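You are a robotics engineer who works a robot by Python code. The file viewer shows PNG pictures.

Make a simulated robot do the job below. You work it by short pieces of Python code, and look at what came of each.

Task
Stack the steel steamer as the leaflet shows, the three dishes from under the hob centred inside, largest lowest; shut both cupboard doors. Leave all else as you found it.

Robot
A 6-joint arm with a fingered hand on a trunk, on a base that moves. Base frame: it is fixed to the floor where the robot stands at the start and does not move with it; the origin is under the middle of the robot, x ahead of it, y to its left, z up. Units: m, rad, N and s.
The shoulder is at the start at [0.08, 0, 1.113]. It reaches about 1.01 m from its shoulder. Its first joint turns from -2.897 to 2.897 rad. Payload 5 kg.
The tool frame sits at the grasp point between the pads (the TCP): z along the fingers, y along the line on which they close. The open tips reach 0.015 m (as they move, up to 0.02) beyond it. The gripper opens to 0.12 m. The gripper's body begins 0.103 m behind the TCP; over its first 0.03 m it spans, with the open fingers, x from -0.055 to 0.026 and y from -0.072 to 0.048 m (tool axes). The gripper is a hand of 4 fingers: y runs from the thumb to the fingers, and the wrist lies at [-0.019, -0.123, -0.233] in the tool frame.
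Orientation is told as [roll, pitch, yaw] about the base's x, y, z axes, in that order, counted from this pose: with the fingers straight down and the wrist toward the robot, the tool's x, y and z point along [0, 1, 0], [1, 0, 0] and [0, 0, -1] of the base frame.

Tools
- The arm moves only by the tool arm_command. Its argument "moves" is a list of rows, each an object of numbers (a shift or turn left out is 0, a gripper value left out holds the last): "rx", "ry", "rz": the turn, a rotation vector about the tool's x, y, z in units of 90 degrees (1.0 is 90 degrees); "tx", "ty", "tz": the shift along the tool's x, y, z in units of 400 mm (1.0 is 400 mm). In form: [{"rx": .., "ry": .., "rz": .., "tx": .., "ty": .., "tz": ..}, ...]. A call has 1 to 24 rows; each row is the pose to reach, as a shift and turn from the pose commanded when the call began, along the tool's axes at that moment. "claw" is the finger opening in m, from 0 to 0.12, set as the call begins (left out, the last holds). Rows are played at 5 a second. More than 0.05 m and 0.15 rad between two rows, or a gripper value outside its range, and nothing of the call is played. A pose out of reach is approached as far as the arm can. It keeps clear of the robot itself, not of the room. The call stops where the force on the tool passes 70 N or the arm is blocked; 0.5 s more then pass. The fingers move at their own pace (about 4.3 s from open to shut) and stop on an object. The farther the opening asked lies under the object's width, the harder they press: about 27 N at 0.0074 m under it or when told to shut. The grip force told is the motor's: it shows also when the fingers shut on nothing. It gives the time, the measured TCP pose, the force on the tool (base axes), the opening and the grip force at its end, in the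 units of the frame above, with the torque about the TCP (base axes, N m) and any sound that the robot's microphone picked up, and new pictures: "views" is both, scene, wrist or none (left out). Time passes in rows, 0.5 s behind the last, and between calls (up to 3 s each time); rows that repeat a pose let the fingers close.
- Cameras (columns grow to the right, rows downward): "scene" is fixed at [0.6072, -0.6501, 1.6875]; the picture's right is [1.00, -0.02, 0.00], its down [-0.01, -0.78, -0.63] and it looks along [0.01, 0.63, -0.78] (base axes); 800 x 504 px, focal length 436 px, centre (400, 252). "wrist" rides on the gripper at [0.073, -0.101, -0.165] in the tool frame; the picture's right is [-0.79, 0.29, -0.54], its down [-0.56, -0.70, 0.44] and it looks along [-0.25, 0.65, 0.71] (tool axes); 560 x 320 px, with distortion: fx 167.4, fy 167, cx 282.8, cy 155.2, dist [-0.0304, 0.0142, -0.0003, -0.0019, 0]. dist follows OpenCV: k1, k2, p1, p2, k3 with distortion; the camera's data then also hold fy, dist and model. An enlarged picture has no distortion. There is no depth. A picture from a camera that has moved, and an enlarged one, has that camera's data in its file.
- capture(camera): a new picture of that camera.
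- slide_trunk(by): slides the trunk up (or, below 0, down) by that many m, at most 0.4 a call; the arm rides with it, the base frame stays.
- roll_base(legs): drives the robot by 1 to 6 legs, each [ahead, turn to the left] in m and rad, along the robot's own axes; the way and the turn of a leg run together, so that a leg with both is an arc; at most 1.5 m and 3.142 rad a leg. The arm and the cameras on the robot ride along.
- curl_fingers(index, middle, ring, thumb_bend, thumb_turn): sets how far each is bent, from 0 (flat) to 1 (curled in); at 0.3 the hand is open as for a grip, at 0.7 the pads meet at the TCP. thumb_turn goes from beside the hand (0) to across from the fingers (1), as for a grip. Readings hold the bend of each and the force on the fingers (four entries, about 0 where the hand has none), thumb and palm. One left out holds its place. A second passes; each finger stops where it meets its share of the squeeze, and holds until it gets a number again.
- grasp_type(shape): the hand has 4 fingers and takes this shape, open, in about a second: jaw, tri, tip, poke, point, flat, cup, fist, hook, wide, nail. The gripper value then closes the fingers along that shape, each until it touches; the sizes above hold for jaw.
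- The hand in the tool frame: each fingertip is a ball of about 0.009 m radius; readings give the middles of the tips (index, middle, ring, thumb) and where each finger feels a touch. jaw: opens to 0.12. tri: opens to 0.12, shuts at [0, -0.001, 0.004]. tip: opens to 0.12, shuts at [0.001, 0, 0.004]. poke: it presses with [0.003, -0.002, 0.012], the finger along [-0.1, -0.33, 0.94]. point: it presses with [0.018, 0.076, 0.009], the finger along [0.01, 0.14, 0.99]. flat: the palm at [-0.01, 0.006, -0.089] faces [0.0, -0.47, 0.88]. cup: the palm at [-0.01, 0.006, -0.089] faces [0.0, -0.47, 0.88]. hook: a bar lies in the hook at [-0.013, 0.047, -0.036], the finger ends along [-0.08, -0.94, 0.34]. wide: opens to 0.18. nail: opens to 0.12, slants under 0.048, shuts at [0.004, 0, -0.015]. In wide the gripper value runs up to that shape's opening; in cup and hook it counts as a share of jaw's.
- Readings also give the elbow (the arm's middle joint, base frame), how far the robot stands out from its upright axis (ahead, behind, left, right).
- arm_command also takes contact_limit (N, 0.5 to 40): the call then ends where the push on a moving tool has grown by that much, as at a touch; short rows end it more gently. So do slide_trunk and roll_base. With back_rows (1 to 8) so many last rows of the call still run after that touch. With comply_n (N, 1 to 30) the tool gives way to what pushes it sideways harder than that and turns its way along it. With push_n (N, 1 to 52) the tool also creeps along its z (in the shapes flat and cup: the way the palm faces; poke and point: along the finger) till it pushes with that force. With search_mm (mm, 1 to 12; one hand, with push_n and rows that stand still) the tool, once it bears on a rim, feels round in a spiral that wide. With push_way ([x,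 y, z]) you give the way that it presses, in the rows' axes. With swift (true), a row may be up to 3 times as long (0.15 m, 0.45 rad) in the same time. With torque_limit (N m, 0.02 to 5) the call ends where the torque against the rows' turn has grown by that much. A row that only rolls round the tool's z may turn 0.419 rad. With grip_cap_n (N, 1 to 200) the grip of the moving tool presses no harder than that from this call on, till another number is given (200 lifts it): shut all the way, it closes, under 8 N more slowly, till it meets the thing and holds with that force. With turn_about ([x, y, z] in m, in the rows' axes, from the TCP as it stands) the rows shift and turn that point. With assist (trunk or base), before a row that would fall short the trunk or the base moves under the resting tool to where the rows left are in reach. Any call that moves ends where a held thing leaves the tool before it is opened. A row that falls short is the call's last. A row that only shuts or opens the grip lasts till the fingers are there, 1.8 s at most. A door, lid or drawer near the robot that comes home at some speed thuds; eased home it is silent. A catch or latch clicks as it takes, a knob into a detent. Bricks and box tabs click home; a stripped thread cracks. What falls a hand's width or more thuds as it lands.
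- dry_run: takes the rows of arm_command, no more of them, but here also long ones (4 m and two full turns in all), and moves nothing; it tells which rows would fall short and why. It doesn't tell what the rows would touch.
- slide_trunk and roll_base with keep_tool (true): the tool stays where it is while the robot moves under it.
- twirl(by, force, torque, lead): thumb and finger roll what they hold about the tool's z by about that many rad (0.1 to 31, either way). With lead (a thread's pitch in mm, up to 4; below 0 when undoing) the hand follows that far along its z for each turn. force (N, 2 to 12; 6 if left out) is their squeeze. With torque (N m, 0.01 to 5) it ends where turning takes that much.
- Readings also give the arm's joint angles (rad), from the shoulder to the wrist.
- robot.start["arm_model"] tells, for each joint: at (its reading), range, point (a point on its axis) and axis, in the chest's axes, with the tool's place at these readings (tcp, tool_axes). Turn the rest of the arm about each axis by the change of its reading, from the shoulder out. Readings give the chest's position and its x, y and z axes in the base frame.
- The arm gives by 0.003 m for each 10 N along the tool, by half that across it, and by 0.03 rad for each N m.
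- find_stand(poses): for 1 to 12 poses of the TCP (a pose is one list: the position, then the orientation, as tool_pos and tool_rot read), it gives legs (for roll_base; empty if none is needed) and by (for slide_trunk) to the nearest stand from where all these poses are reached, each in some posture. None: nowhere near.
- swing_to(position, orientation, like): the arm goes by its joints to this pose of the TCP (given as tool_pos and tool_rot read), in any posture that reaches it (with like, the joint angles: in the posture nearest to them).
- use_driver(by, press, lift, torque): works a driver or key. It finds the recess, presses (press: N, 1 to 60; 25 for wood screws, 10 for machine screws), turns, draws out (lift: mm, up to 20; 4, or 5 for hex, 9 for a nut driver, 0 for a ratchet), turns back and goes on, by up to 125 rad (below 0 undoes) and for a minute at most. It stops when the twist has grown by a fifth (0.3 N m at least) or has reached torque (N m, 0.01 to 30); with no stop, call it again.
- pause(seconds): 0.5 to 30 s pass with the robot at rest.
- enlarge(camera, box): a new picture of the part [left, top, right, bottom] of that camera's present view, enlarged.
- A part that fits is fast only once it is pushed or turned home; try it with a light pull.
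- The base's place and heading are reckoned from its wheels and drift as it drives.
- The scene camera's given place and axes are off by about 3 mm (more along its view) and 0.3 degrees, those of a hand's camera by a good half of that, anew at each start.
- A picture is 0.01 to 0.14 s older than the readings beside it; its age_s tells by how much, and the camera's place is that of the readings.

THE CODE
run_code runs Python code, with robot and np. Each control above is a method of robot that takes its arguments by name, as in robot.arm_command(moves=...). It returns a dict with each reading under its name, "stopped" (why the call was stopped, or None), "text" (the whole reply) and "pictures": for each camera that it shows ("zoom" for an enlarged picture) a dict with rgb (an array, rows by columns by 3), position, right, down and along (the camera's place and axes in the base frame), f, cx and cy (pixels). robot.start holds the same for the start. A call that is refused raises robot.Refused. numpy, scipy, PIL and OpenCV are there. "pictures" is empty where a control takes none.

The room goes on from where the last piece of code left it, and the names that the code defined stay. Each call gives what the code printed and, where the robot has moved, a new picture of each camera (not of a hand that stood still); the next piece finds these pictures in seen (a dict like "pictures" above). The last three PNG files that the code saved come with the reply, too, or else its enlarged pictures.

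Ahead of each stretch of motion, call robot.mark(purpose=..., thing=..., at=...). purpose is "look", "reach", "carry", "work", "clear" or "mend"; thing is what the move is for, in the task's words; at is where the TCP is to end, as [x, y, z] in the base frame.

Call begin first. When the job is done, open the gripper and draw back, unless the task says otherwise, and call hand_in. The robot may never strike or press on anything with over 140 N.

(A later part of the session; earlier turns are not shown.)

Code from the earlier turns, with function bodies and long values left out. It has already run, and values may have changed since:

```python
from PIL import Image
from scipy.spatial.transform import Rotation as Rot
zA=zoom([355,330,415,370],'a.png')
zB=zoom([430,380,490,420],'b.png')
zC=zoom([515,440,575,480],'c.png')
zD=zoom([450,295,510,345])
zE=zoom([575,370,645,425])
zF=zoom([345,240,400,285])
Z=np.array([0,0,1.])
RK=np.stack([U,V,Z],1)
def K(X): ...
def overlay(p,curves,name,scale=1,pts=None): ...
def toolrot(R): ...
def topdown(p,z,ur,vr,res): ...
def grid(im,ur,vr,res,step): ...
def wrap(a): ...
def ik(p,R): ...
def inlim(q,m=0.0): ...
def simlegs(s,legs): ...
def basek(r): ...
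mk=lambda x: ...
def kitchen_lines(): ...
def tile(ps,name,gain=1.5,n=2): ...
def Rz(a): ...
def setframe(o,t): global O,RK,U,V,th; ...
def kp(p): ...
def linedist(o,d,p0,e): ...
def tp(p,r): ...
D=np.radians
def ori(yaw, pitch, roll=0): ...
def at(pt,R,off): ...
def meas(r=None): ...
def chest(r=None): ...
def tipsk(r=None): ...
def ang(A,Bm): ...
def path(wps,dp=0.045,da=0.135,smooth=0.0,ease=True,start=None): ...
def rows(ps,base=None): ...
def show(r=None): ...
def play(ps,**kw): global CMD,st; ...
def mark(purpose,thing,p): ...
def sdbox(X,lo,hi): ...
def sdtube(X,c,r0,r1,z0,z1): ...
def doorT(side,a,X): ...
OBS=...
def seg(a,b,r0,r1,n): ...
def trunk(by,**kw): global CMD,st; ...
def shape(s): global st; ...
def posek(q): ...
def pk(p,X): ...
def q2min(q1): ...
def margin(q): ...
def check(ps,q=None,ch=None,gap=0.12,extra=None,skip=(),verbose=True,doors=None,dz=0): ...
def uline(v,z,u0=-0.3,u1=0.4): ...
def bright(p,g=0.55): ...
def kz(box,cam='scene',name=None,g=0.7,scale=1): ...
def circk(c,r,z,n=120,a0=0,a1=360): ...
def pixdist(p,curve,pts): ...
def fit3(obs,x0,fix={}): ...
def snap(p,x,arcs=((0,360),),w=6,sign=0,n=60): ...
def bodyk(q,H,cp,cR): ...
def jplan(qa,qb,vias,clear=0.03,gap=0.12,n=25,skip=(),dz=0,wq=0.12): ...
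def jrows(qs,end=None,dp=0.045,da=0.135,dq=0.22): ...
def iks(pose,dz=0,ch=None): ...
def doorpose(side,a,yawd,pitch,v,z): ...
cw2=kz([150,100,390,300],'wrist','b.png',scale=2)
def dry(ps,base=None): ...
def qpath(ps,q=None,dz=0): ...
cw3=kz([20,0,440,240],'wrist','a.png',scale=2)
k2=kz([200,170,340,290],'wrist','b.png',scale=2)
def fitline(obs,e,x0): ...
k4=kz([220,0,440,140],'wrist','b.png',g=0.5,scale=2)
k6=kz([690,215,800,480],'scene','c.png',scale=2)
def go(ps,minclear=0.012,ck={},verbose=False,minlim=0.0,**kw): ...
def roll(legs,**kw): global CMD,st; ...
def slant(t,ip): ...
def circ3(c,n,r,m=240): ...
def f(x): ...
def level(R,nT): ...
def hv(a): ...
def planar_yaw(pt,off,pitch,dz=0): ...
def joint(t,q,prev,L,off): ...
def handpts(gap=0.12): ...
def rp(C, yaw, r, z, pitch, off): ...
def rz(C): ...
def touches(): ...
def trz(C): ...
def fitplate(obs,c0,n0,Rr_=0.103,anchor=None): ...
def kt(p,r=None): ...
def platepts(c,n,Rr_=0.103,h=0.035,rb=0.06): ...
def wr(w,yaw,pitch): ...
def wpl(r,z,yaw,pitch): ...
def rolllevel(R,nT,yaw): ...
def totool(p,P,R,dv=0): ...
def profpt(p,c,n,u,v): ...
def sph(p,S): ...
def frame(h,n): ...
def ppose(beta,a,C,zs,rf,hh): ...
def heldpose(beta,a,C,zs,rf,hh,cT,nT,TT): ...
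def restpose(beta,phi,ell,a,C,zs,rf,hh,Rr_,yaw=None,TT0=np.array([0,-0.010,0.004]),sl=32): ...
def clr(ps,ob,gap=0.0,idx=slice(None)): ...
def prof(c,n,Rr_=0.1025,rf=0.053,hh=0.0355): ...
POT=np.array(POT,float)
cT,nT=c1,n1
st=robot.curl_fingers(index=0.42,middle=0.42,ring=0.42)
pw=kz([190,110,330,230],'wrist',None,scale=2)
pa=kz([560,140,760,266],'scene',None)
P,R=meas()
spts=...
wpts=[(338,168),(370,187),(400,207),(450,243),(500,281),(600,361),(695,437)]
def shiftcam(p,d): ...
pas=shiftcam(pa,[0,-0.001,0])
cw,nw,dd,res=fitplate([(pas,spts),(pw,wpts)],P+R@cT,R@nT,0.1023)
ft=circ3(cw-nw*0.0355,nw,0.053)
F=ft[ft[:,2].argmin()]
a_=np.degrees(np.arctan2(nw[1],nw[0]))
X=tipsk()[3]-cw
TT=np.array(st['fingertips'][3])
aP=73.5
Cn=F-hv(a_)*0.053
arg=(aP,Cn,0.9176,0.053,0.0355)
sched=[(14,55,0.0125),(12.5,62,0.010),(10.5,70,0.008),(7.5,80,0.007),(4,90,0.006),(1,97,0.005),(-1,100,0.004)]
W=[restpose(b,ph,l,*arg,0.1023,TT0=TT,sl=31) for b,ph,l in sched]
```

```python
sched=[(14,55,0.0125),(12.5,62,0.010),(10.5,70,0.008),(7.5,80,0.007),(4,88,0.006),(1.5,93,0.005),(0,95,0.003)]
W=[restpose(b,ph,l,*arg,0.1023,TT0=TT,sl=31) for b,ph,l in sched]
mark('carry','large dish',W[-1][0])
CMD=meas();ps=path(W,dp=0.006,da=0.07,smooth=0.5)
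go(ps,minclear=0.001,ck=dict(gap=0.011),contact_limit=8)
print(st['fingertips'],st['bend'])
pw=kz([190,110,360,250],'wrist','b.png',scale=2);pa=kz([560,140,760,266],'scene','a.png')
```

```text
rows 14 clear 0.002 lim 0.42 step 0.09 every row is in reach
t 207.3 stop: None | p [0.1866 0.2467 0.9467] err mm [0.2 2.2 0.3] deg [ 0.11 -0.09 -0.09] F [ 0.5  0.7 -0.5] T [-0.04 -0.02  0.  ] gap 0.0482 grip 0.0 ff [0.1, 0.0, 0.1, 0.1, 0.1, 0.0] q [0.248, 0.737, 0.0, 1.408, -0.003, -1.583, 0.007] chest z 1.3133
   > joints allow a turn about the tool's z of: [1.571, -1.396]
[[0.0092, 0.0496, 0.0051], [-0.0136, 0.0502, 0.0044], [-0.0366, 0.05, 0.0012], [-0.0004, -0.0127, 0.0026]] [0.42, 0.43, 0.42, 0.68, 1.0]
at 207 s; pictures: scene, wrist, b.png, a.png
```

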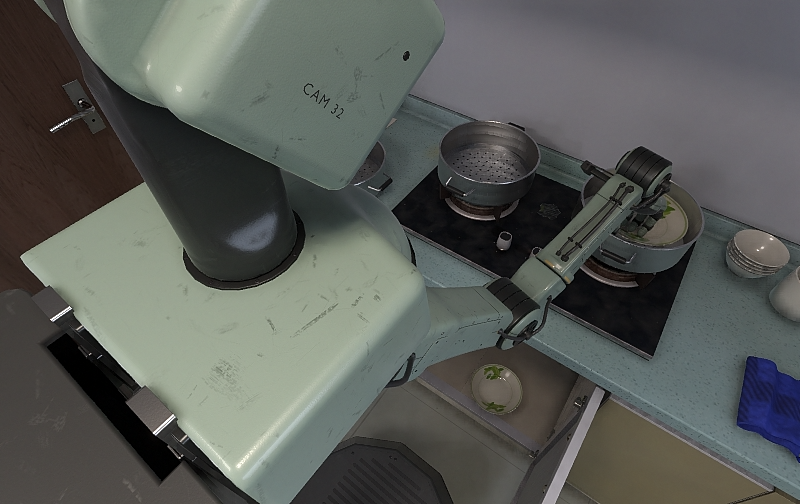

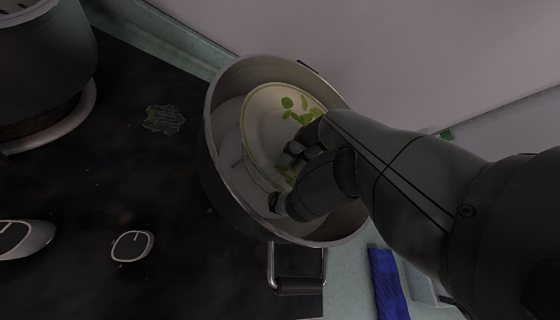

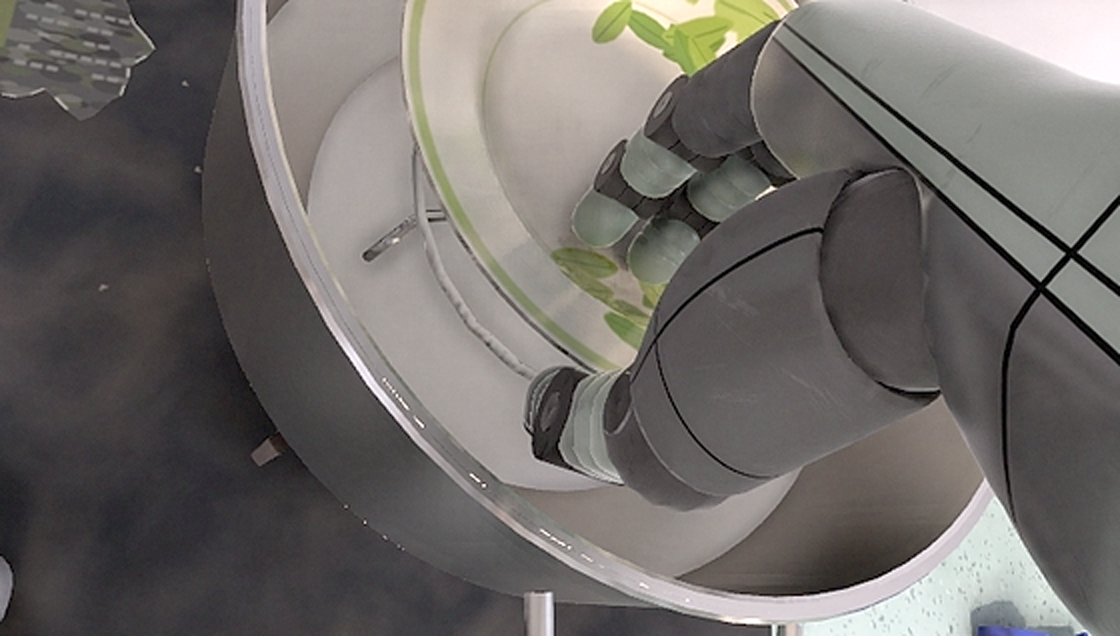

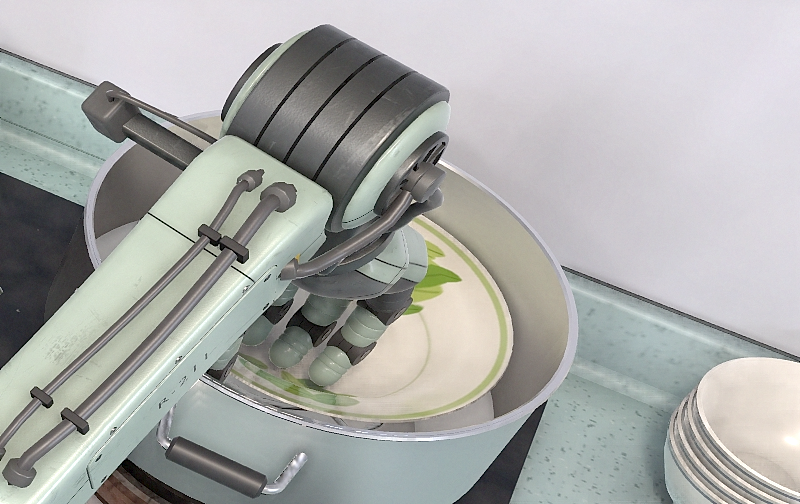

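```python
pw=kz([195,45,385,255],'wrist',None,scale=3)
spts=[(422,216),(460,241),(495,283),(512,330),(508,368),(480,400),(430,417),(380,421),(330,416),(280,400),(235,377)]
xs,r_=fit3([(pa,spts)],[*Cn[:2],0.953,0.1023],{3:0.1023});print(xs,r_)
xs,r_=fit3([(pa,spts)],[*Cn[:2],0.953,0.1023],{2:0.953});print(xs,r_)
overlay(pw,[circk(xs,0.1023,0.953),circk(POT,0.1277,0.985)],'b.png')
```

```text
[0.218  0.3427 0.9515 0.1023] 0.0005147814267145324
[0.2179 0.3409 0.953  0.1021] 0.0005140146883800194
at 207 s; pictures: b.png
```

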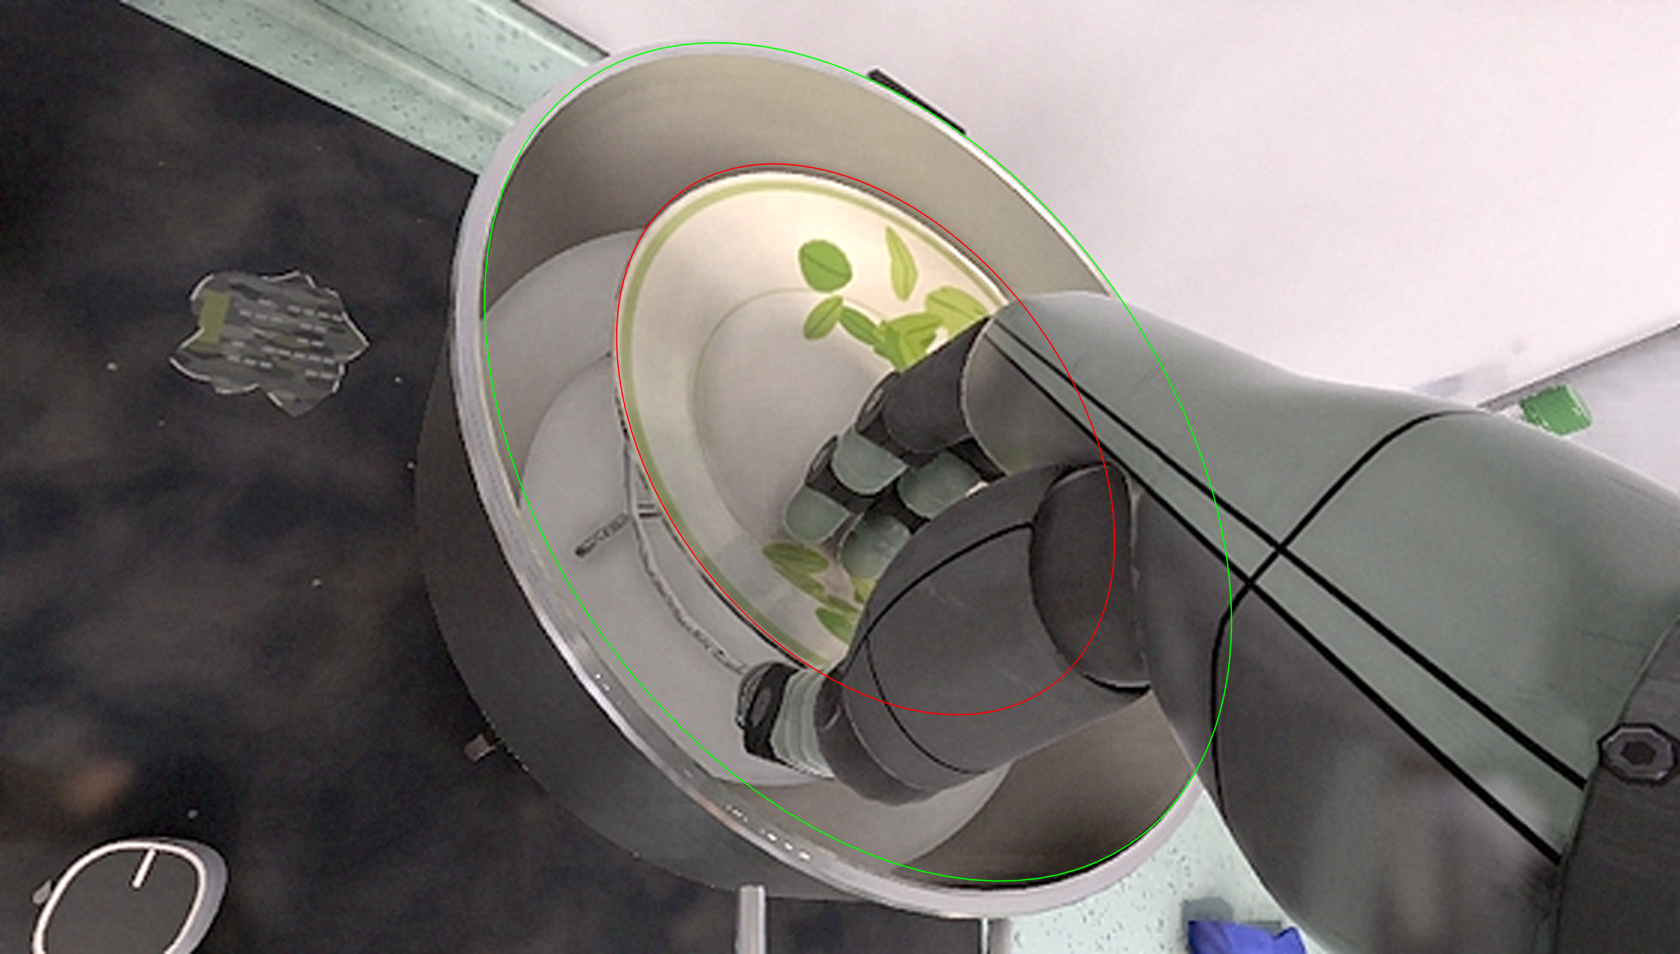

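```python
wp=[(520,160),(600,78),(700,53),(800,65),(900,108),(1000,180),(1105,290),(483,280),(490,420),(540,570),(620,700),(760,825),(900,878),(1020,886),(1120,855),(1190,780)]
wq=[(617,380),(622,290),(660,218),(720,180),(790,171),(870,192),(950,245),(1008,305),(640,470),(700,570),(760,632),(810,668)]
xp,r_=fit3([(pw,wp)],[*POT[:2],0.985,0.1277],{3:0.1277});print('pot',xp,r_)
xq,r_=fit3([(pw,wq)],[*xs[:2],0.953,0.1023],{3:0.1023});print('plate',xq,r_)
print(fit3([(pw,wq)],[*xs[:2],0.953,0.1023],{2:0.952}))
POT[:2]=[0.2093,0.321];POTs=np.array([0.2093,0.3245])
aN=66;TF=np.array([-0.0137,0.050,0.0035])
Rn=ori(aN+3,108,0);Rn=Rot.from_rotvec(hv(aN+3)*D(0)).as_matrix()@Rn
C0=np.array([*POT[:2],0.952])
w1=at(C0-hv(aN)*0.036-Z*0.011,ori(71,104),TF);w2=at(C0-hv(aN)*0.050-Z*0.012,Rn,TF)
CMD=meas();ps=path([w1,w2],dp=0.006,da=0.06,smooth=0.5)
T_=np.array(st['fingertips'])
for p_,R_ in ps:
    X=p_+T_@R_.T;print(np.round(np.c_[np.linalg.norm(X[:,:2]-xq[:2],axis=1),X[:,2]-0.952],4).tolist(),clr((p_,R_),'pot',0.006))
```

```text
pot [0.2087 0.3208 0.9824 0.1277] 0.0008019085268527315
plate [0.2188 0.3429 0.9475 0.1023] 0.0005072064413703357
(array([0.2155, 0.3388, 0.952 , 0.0996]), np.float64(0.0004938402416482095))
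[[0.0552, -0.0143], [0.0533, -0.0137], [0.0611, -0.0105], [0.1151, -0.0053]] (0.0096, 54)
[[0.0578, -0.0139], [0.0545, -0.0133], [0.0607, -0.0101], [0.1166, -0.0027]] (0.0106, 55)
[[0.0607, -0.0134], [0.056, -0.0128], [0.0607, -0.0096], [0.1182, 0.0]] (0.0104, 55)
[[0.0638, -0.0129], [0.0581, -0.0124], [0.0612, -0.0092], [0.1201, 0.0027]] (0.0104, 55)
[[0.068, -0.0127], [0.0617, -0.0121], [0.0637, -0.009], [0.1233, 0.0052]] (0.0086, 56)
[[0.0731, -0.013], [0.0672, -0.0125], [0.0689, -0.0093], [0.1282, 0.0067]] (0.0044, 56)
[[0.0772, -0.0133], [0.0717, -0.0128], [0.0734, -0.0097], [0.1323, 0.0077]] (0.0009, 56)
[[0.0793, -0.0134], [0.074, -0.0129], [0.0756, -0.0098], [0.1343, 0.0082]] (-0.0008, 56)
at 207 s; pictures: none, as the robot has not moved
```

```python
Rn=ori(aN+3,115,0)
w1=at(C0-hv(aN)*0.036-Z*0.012,ori(71,107),TF);w2=at(C0-hv(aN)*0.051-Z*0.014,Rn,TF)
CMD=meas();ps=path([w1,w2],dp=0.005,da=0.06,smooth=0.5)
mark('work','large dish',w2[0])
go(ps,minclear=0.002,ck=dict(gap=0.006),contact_limit=6)
rz(np.array([*POT[:2],0]));trz(np.array([*POT[:2],0]))
pw=kz([195,45,385,255],'wrist',None,scale=2);pa=kz([560,140,760,266],'scene',None)
overlay(pw,[circk(POT,0.1023,0.950),circk(POT,0.1277,0.984)],'b.png');overlay(pa,[circk(POTs,0.1023,0.952),circk(POTs,0.1277,0.985)],'a.png')
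```

```text
rows 9 clear 0.006 lim 0.20 step 0.05 every row is in reach
t 209.6 stop: None | p [0.1597 0.2388 0.9629] err mm [-0.4  0.4  0.6] deg [-0.09  0.03 -0.01] F [0.7 1.7 1.3] T [0.14 0.   0.03] gap 0.0465 grip 0.9 ff [1.8, 0.0, 0.0, 0.0, 0.1, 0.0] q [0.213, 0.976, 0.0, 1.033, -0.026, -1.803, 0.112] chest z 1.3133
   > touch: [[0.0135, 0.0528, 0.0153], -, -, -]
   > joints allow a turn about the tool's z of: [0.873, -0.873]
tips r,z [[0.0581, 0.9383], [0.0504, 0.9369], [0.0535, 0.9406], [0.1084, 0.9659]] [[0.0082, 0.0486, 0.0044], [-0.0141, 0.0511, 0.0048], [-0.0366, 0.05, 0.0012], [-0.0004, -0.0127, 0.0026]]
touch r,z [(0.0613, 0.9267), None, None, None]
at 210 s; pictures: scene, wrist, b.png, a.png
```

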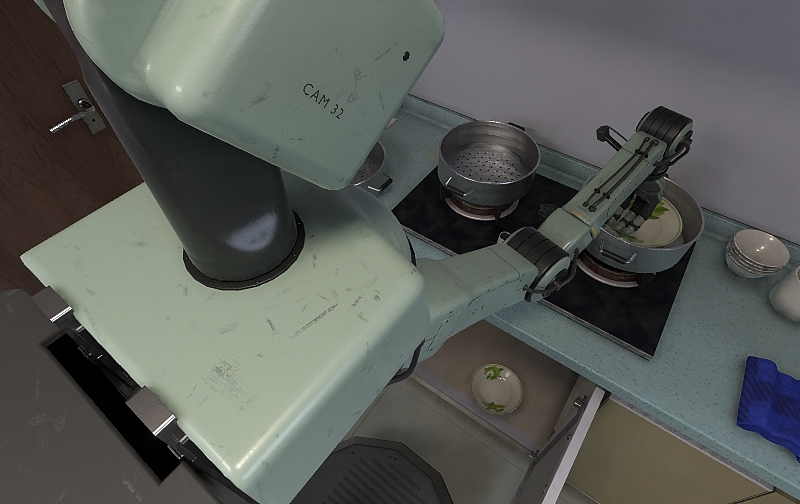

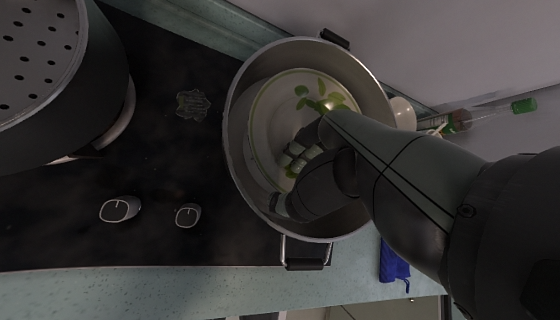

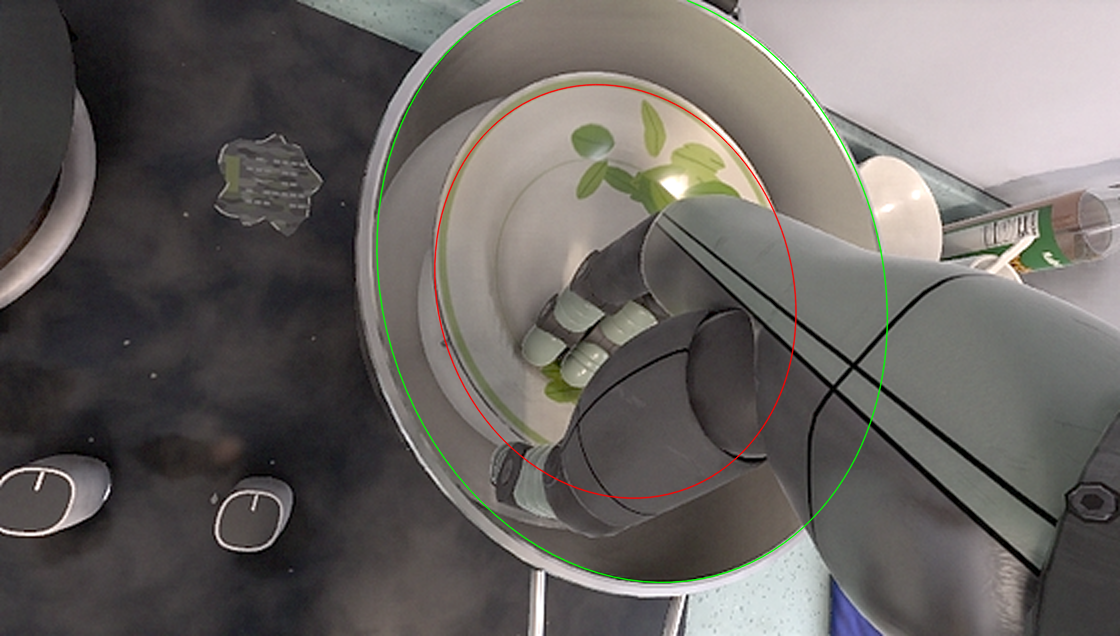

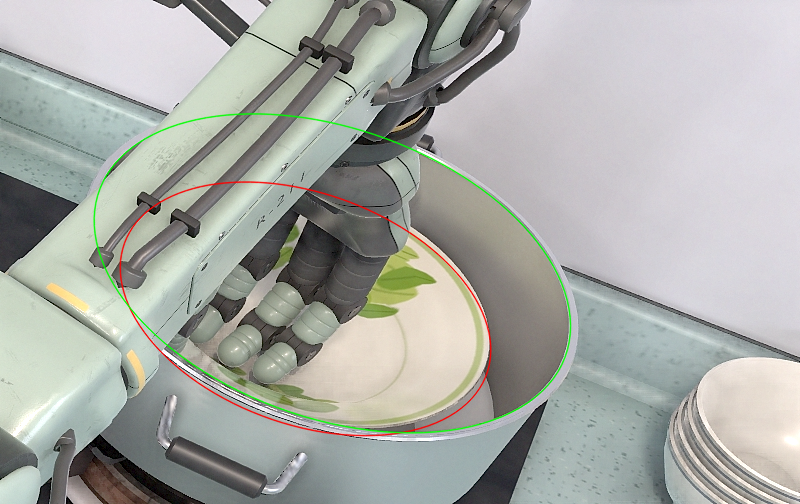

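```python
CMD=meas();pf=CMD[0]+CMD[1]@TF
w2=at(pf+[0.0015,-0.010,0],ori(71,123),TF)
ps=path([w2],dp=0.004,da=0.05)
go(ps,minclear=0.001,ck=dict(gap=0.006),contact_limit=6)
rz(np.array([*POT[:2],0]));trz(np.array([*POT[:2],0]))
pw=kz([195,15,405,255],'wrist',None,scale=2);pa=kz([560,140,760,266],'scene',None)
overlay(pw,[circk(POT,0.1023,0.950),circk(POT,0.1277,0.984)],'b.png');overlay(pa,[circk(POTs,0.1023,0.952),circk(POTs,0.1277,0.985)],'a.png')
```

```text
rows 4 clear 0.005 lim 0.18 step 0.08 every row is in reach
t 211.0 stop: None | p [0.1634 0.231  0.9696] err mm [-0.3 -0.4  0.9] deg [-0.2  -0.23  0.41] F [ 0.8 -0.7  0.8] T [-0.01  0.01 -0.03] gap 0.0465 grip 0.1 ff [0.1, 0.0, 0.0, 0.0, 0.0, 0.1] q [0.223, 1.089, 0.0, 0.808, -0.009, -1.831, 0.068] chest z 1.3133
   > joints allow a turn about the tool's z of: [0.698, -0.524]
tips r,z [[0.0658, 0.9393], [0.0598, 0.9377], [0.0627, 0.9415], [0.1129, 0.9744]] [[0.0082, 0.0486, 0.0044], [-0.0141, 0.0511, 0.0048], [-0.0366, 0.05, 0.0012], [-0.0004, -0.0127, 0.0026]]
touch r,z [None, None, None, None]
at 211 s; pictures: scene, wrist, b.png, a.png
```

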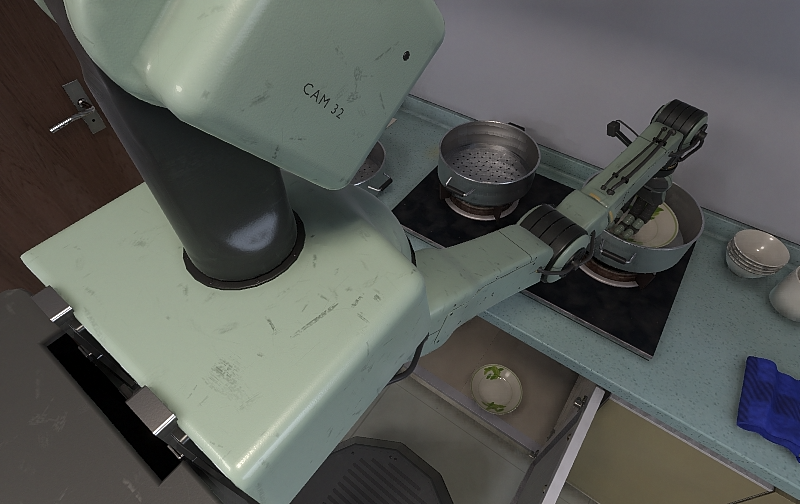

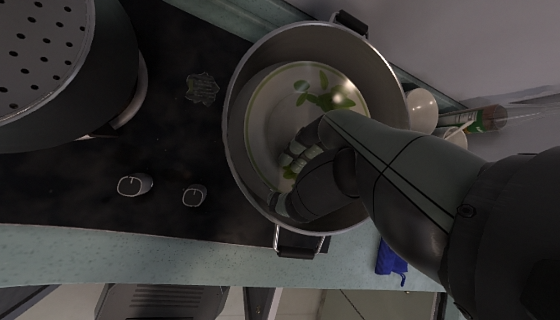

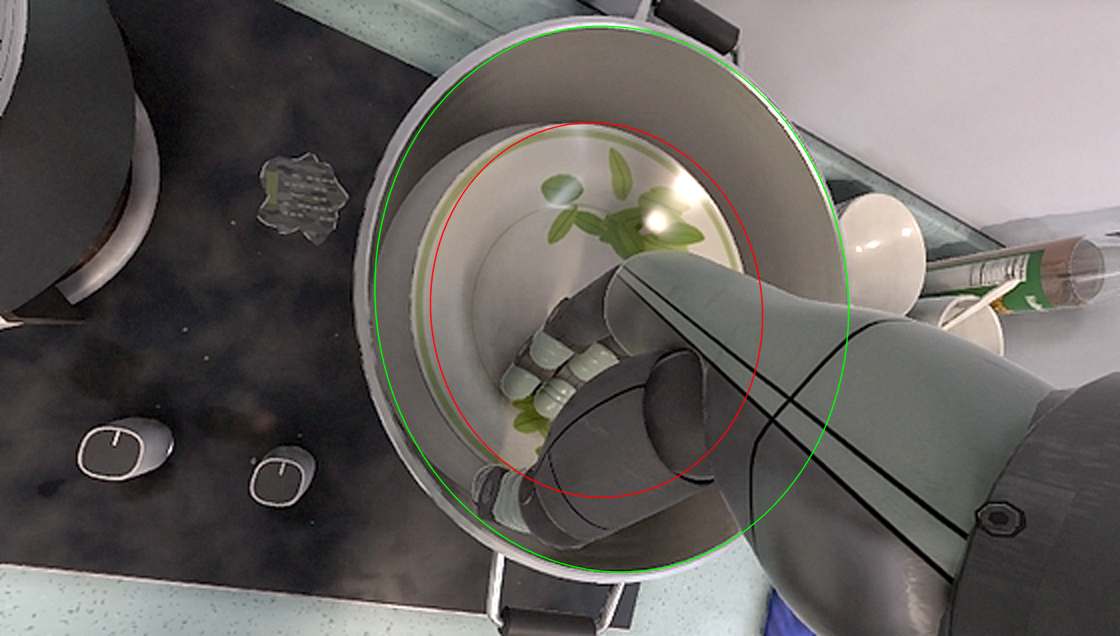

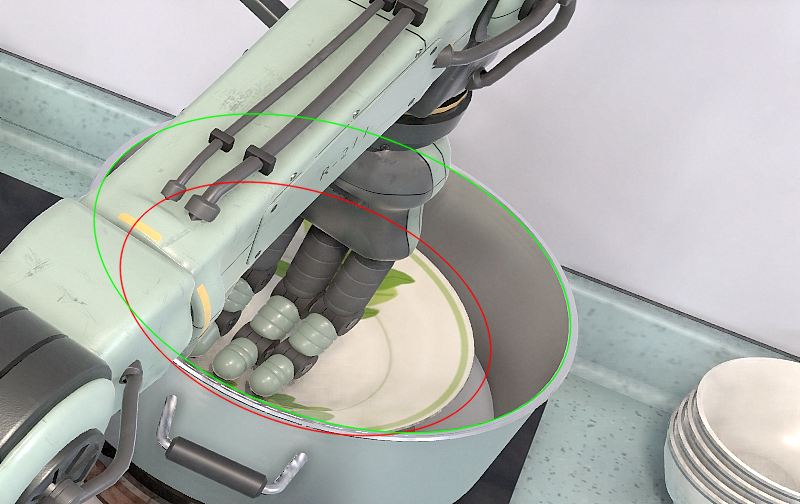

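```python
wq=[(411,300),(422,232),(460,172),(520,132),(580,124),(650,142),(710,195),(744,270),(420,370),(450,430),(485,463)]
wp=[(369,300),(385,190),(440,100),(520,42),(600,27),(700,50),(790,130),(840,235),(847,300),(385,405),(430,485),(540,562),(620,573),(700,555)]
sq=[(417,250),(450,288),(473,340),(466,380),(440,410),(400,427)]
xp,r_=fit3([(pw,wp)],[*POT[:2],0.985,0.1277],{3:0.1277});print('pot',xp,r_)
xq,r_=fit3([(pw,wq)],[*POT[:2],0.953,0.1023],{3:0.1023});print('plate',xq,r_,xq-xp)
xs,r_=fit3([(pa,sq)],[*POT[:2],0.953,0.1023],{3:0.1023,2:0.952});print('scene',xs,r_,xs[:2]-POTs)
```

```text
pot [0.2075 0.3192 0.985  0.1277] 0.0009966314832528826
plate [0.2006 0.3174 0.9492 0.1023] 0.0004252067588469364 [-0.0069 -0.0019 -0.0358 -0.0254]
scene [0.2012 0.3189 0.952  0.1023] 0.0004478650896325388 [-0.0081 -0.0056]
at 211 s; pictures: none, as the robot has not moved
```

```python
TR=np.array(st['fingertips'][2]);C0=np.array([0.2088,0.3205,0.9385])
Rn=ori(76,104);Rn=Rot.from_rotvec(hv(76)*D(8)).as_matrix()@Rn
w1=at(C0+hv(18)*0.050+Z*0.001,Rn,TR);w2=at(C0+hv(18)*0.0625,Rn,TR)
CMD=meas();ps=path([w1],dp=0.015,da=0.08)+path([w2],dp=0.0025,start=w1,ease=False)
T_=np.array(st['fingertips'])
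for p_,R_ in ps:
    X=p_+T_@R_.T;print(np.round(np.c_[np.linalg.norm(X[:,:2]-[0.2015,0.318],axis=1),X[:,2]-0.952],4).tolist(),clr((p_,R_),'pot',0.006))
mark('work','large dish',w2[0])
go(ps,minclear=0.002,ck=dict(gap=0.006))
rz(C0);trz(C0)
pw=kz([175,35,385,275],'wrist',None,scale=2);pa=kz([560,140,760,266],'scene',None)
overlay(pw,[circk(POT,0.1023,0.950),circk(POT,0.1277,0.984)],'b.png');overlay(pa,[circk(POTs,0.1023,0.951),circk(POTs,0.1277,0.985)],'a.png')
```

```text
[[0.0502, -0.0125], [0.0465, -0.0143], [0.0539, -0.0109], [0.0995, 0.0208]] (0.0119, 59)
[[0.0349, -0.012], [0.0322, -0.0144], [0.0442, -0.0115], [0.0859, 0.0181]] (0.0244, 58)
[[0.0199, -0.0114], [0.0203, -0.0142], [0.0388, -0.0119], [0.0726, 0.0153]] (0.0357, 56)
[[0.0063, -0.0108], [0.0166, -0.014], [0.0393, -0.0122], [0.0595, 0.0124]] (0.0471, 56)
[[0.0117, -0.01], [0.0248, -0.0137], [0.0455, -0.0124], [0.0471, 0.0096]] (0.0584, 56)
[[0.0231, -0.0094], [0.0349, -0.0133], [0.0533, -0.0125], [0.038, 0.0073]] (0.0629, 34)
[[0.0289, -0.009], [0.0404, -0.0131], [0.0577, -0.0125], [0.034, 0.0062]] (0.0589, 34)
[[0.0302, -0.0092], [0.0424, -0.0133], [0.0598, -0.0127], [0.0338, 0.006]] (0.0569, 34)
[[0.0317, -0.0093], [0.0444, -0.0134], [0.0619, -0.0128], [0.0338, 0.0059]] (0.0548, 34)
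[[0.0332, -0.0095], [0.0464, -0.0136], [0.064, -0.013], [0.0339, 0.0057]] (0.0528, 34)
[[0.0348, -0.0097], [0.0484, -0.0138], [0.066, -0.0132], [0.0341, 0.0055]] (0.0508, 34)
[[0.0365, -0.0098], [0.0504, -0.0139], [0.0681, -0.0133], [0.0345, 0.0054]] (0.0487, 34)
[[0.0381, -0.01], [0.0525, -0.0141], [0.0702, -0.0135], [0.035, 0.0052]] (0.0467, 35)
rows 13 clear 0.012 lim 0.21 step 0.06 every row is in reach
t 214.1 stop: None | p [0.2252 0.3023 0.9539] err mm [ 2.   0.9 -2.8] deg [ 0.01  0.06 -0.25] F [-0.4 -0.6  0.2] T [ 0.01 -0.01  0.01] gap 0.0489 grip 0.5 ff [0.0, 0.0, 0.7, 0.1, 0.0, 0.0] q [0.332, 1.077, 0.0, 0.757, 0.175, -1.447, -0.073] chest z 1.3133
   > touch: [-, -, [-0.0403, 0.065, -0.0112], -]
   > joints allow a turn about the tool's z of: [0.873, -0.349]
tips r,z [[0.0359, 0.938], [0.0472, 0.9351], [0.0623, 0.938], [0.0338, 0.9544]] [[0.0077, 0.0508, 0.005], [-0.0141, 0.0511, 0.0048], [-0.0344, 0.048, -0.0004], [-0.0004, -0.0127, 0.0026]]
touch r,z [None, None, (0.0792, 0.9434), None]
at 214 s; pictures: scene, wrist, b.png, a.png
```

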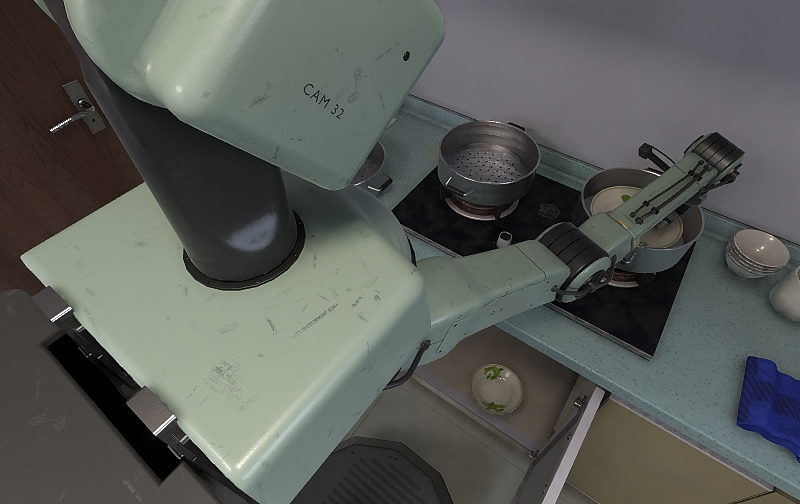

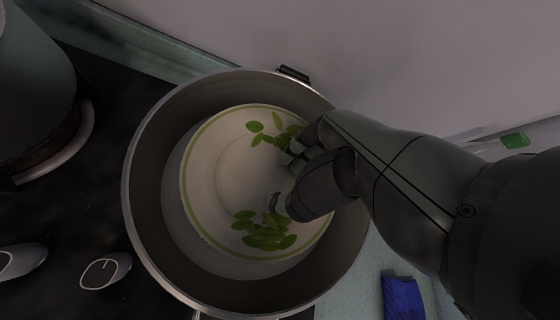

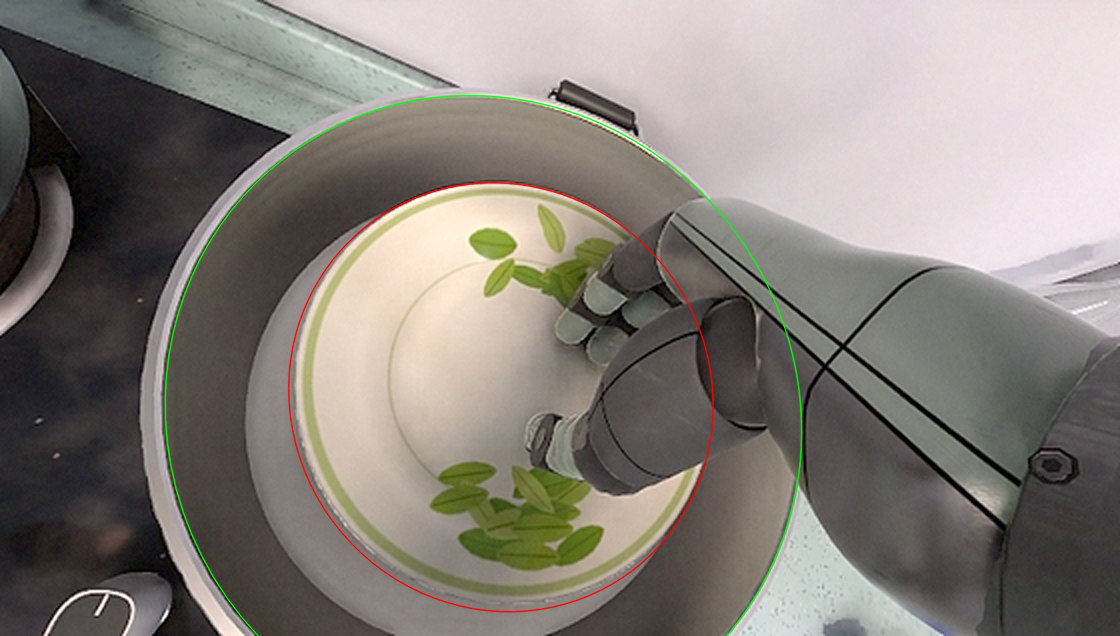

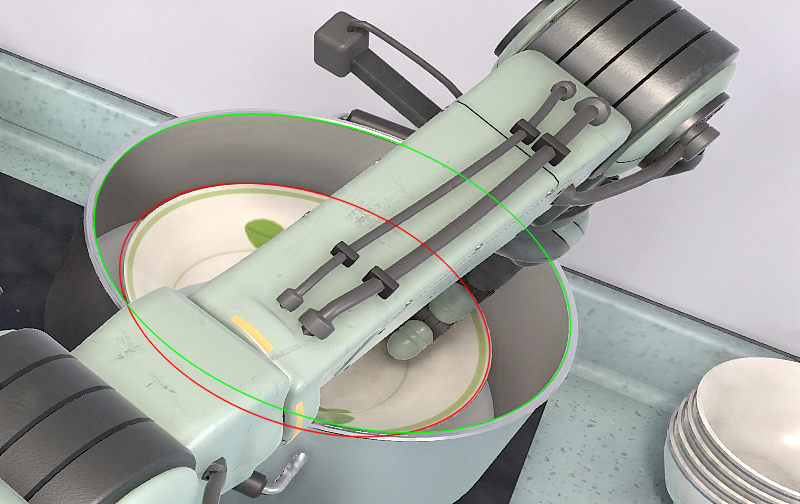

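```python
for k,v in list(globals().items()):
    if isinstance(v,dict) and 'rgb' in v and 'position' in v:
        pos=np.array(v['position']);al=np.array(v['along'])
        if 'raw' not in v: pos=K(pos);al=al@RK
        print(k,v['rgb'].shape,np.round(pos,2),np.round(al,2),round(v['f']))
import os,glob
print(sorted(glob.glob('*.png')),os.getcwd())
```

```text
a (318, 560, 3) [-0.3  -0.56  0.7 ] [ 0.67  0.2  -0.71] 2093
b2 (504, 800, 3) [ 0.17 -0.59  1.69] [-0.38  0.5  -0.78] 998
S0 (504, 800, 3) [ 0.17 -0.59  1.69] [-0.38  0.5  -0.78] 436
W0 (320, 560, 3) [-0.3  -0.56  0.7 ] [ 0.67  0.2  -0.71] 167
wz (318, 560, 3) [ 0.   -0.22  0.64] [0.26 0.91 0.32] 810
zA (504, 800, 3) [ 0.17 -0.59  1.69] [-0.38  0.5  -0.78] 5489
zB (504, 800, 3) [ 0.17 -0.59  1.69] [-0.38  0.5  -0.78] 5489
zC (504, 800, 3) [ 0.17 -0.59  1.69] [-0.38  0.5  -0.78] 5489
wA (318, 560, 3) [-0.3  -0.56  0.7 ] [ 0.67  0.2  -0.71] 1291
wB (318, 560, 3) [-0.3  -0.56  0.7 ] [ 0.67  0.2  -0.71] 1299
wC (318, 560, 3) [-0.3  -0.56  0.7 ] [ 0.67  0.2  -0.71] 1310
zD (504, 800, 3) [ 0.17 -0.59  1.69] [-0.38  0.5  -0.78] 4391
zE (504, 800, 3) [ 0.17 -0.59  1.69] [-0.38  0.5  -0.78] 3992
zF (504, 800, 3) [ 0.17 -0.59  1.69] [-0.38  0.5  -0.78] 4879
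zT1 (504, 800, 3) [ 0.17 -0.59  1.69] [-0.38  0.5  -0.78] 1830
zT2 (504, 800, 3) [ 0.17 -0.59  1.69] [-0.38  0.5  -0.78] 1689
zP (504, 800, 3) [ 0.17 -0.59  1.69] [-0.38  0.5  -0.78] 1464
zR (504, 800, 3) [ 0.17 -0.59  1.69] [-0.38  0.5  -0.78] 2311
zb (504, 800, 3) [ 0.17 -0.59  1.69] [-0.38  0.5  -0.78] 1050
zh (504, 800, 3) [ 0.17 -0.59  1.69] [-0.38  0.5  -0.78] 3168
wh (318, 560, 3) [-0.3  -0.56  0.7 ] [ 0.67  0.2  -0.71] 274
W1 (320, 560, 3) [ 0.34 -0.35  0.71] [ 0.28  0.64 -0.72] 167
w3 (318, 560, 3) [ 0.34 -0.35  0.71] [ 0.28  0.64 -0.72] 1611
w4 (318, 560, 3) [ 0.34 -0.35  0.71] [ 0.28  0.64 -0.72] 1603
k1 (636, 1120, 3) [-0.09 -0.21  0.69] [ 0.22  0.85 -0.47] 1312
f1 (318, 560, 3) [-0.58 -0.49 -0.16] [-0.6   0.36  0.71] 583
f2 (318, 560, 3) [-0.58 -0.49 -0.16] [-0.6   0.36  0.71] 303
zht (504, 800, 3) [-1.06 -0.4  -1.15] [0.49 0.4  0.78] 3168
W2 (320, 560, 3) [ 0.09 -0.3   0.7 ] [0.26 0.97 0.  ] 167
S2 (504, 800, 3) [ 0.18 -0.57  1.69] [-0.37  0.51 -0.78] 436
hz (318, 560, 3) [ 0.1 -0.3  0.7] [0.25 0.97 0.  ] 399
pz (318, 560, 3) [ 0.1 -0.3  0.7] [0.25 0.97 0.  ] 456
hs (504, 800, 3) [ 0.18 -0.57  1.69] [-0.37  0.51 -0.78] 2744
hs2 (504, 800, 3) [ 0.18 -0.57  1.69] [-0.37  0.51 -0.78] 5489
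W3 (320, 560, 3) [ 0.28 -0.49  0.77] [-0.08  0.95 -0.31] 167
cs (504, 800, 3) [ 0.18 -0.57  1.69] [-0.37  0.51 -0.78] 1689
pw (636, 1120, 3) [0.17 0.26 1.15] [ 0.24  0.42 -0.88] 435
kP (504, 800, 3) [ 0.18 -0.57  1.69] [-0.37  0.51 -0.78] 1464
kT2 (504, 800, 3) [ 0.18 -0.57  1.69] [-0.37  0.51 -0.78] 1689
kT1 (504, 800, 3) [ 0.18 -0.57  1.69] [-0.37  0.51 -0.78] 1830
kR (504, 800, 3) [ 0.18 -0.57  1.69] [-0.37  0.51 -0.78] 2311
cs2 (504, 800, 3) [ 0.18 -0.57  1.69] [-0.37  0.51 -0.78] 1098
cw2 (636, 1120, 3) [-0.44 -0.42  0.77] [ 0.56  0.78 -0.29] 522
cw3 (636, 1120, 3) [-0.09 -0.21  0.69] [ 0.22  0.85 -0.47] 435
W4 (320, 560, 3) [-0.09 -0.21  0.69] [ 0.22  0.85 -0.47] 167
k2 (636, 1120, 3) [-0.09 -0.21  0.69] [ 0.22  0.85 -0.47] 869
k3 (504, 800, 3) [ 0.18 -0.57  1.69] [-0.37  0.51 -0.78] 2583
k4 (636, 1120, 3) [-0.09 -0.21  0.69] [ 0.22  0.85 -0.47] 746
k5 (504, 800, 3) [ 0.18 -0.57  1.69] [-0.37  0.51 -0.78] 1996
k6 (1008, 1600, 3) [ 0.18 -0.57  1.69] [-0.37  0.51 -0.78] 1657
W5 (320, 560, 3) [ 0.19 -0.05  1.15] [ 0.7   0.48 -0.53] 167
r1 (636, 1120, 3) [0.09 0.28 1.11] [ 0.53  0.31 -0.79] 327
r2 (504, 800, 3) [ 0.18 -0.57  1.69] [-0.37  0.51 -0.78] 1568
r3 (318, 560, 3) [ 0.19 -0.05  1.15] [ 0.7   0.48 -0.53] 416
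r4 (636, 1120, 3) [ 0.19 -0.05  1.15] [ 0.7   0.48 -0.53] 696
g2 (318, 560, 3) [ 0.19 -0.05  1.15] [ 0.7   0.48 -0.53] 799
t1 (636, 1120, 3) [ 0.07 -0.1  -0.17] [-0.25  0.65  0.71] 581
t2 (636, 1120, 3) [ 0.07 -0.1  -0.16] [-0.25  0.65  0.71] 654
r1b (636, 1120, 3) [0.35 0.1  1.  ] [ 0.39  0.56 -0.73] 581
pin (636, 1120, 3) [0.09 0.28 1.11] [ 0.53  0.31 -0.79] 327
psc (504, 800, 3) [ 0.18 -0.57  1.69] [-0.37  0.51 -0.78] 1568
p1 (636, 1120, 3) [0.05 0.09 0.27] [ 0.47  0.85 -0.24] 549
p2 (636, 1120, 3) [0.05 0.09 0.27] [ 0.47  0.85 -0.24] 475
p3 (636, 1120, 3) [0.06 0.15 0.19] [ 0.47  0.87 -0.1 ] 1053
p4 (636, 1120, 3) [0.05 0.09 0.27] [ 0.47  0.85 -0.24] 1164
p5 (504, 800, 3) [ 0.18 -0.57  1.69] [-0.37  0.51 -0.78] 3136
t4 (636, 1120, 3) [ 0.07 -0.1  -0.17] [-0.25  0.65  0.71] 1164
t3 (636, 1120, 3) [ 0.07 -0.1  -0.17] [-0.25  0.65  0.71] 1321
p6 (636, 1120, 3) [0.06 0.16 0.23] [ 0.48  0.87 -0.01] 1053
p7 (636, 1120, 3) [0.05 0.09 1.11] [ 0.5   0.87 -0.01] 1053
MOUNT (320, 560, 3) [-0.58 -0.49 -0.16] [-0.6   0.36  0.71] 167
p8 (504, 800, 3) [ 0.18 -0.57  1.69] [-0.37  0.51 -0.78] 1291
pa (504, 800, 3) [ 0.18 -0.57  1.69] [-0.37  0.51 -0.78] 1742
full (504, 800, 3) [ 0.18 -0.57  1.69] [-0.37  0.51 -0.78] 436
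pat (504, 800, 3) [-0.26 -0.16 -1.04] [ 0.57 -0.18  0.81] 1742
pwt (636, 1120, 3) [ 0.07 -0.1  -0.16] [-0.25  0.65  0.71] 877
pw2 (636, 1120, 3) [ 0.07 -0.1  -0.16] [-0.25  0.65  0.71] 805
pr (954, 1680, 3) [0.07 0.1  1.05] [ 0.48  0.88 -0.06] 896
pb (756, 1200, 3) [ 0.18 -0.57  1.69] [-0.37  0.51 -0.78] 3293
pas (504, 800, 3) [ 0.18 -0.57  1.69] [-0.37  0.51 -0.78] 1742
['a.png', 'b.png', 'c.png'] /workdir/runs/start0
at 214 s; pictures: none, as the robot has not moved
```

```python
tile([zA,zB,zC,zD,zE,zF],'a.png',gain=1.3)
Image.fromarray(k6['rgb']).save('b.png')
tile([cw2,cw3,k4,k2],'c.png',gain=1)
```

```text
tile 800 504
tile 1120 636
at 214 s; pictures: a.png, b.png
```

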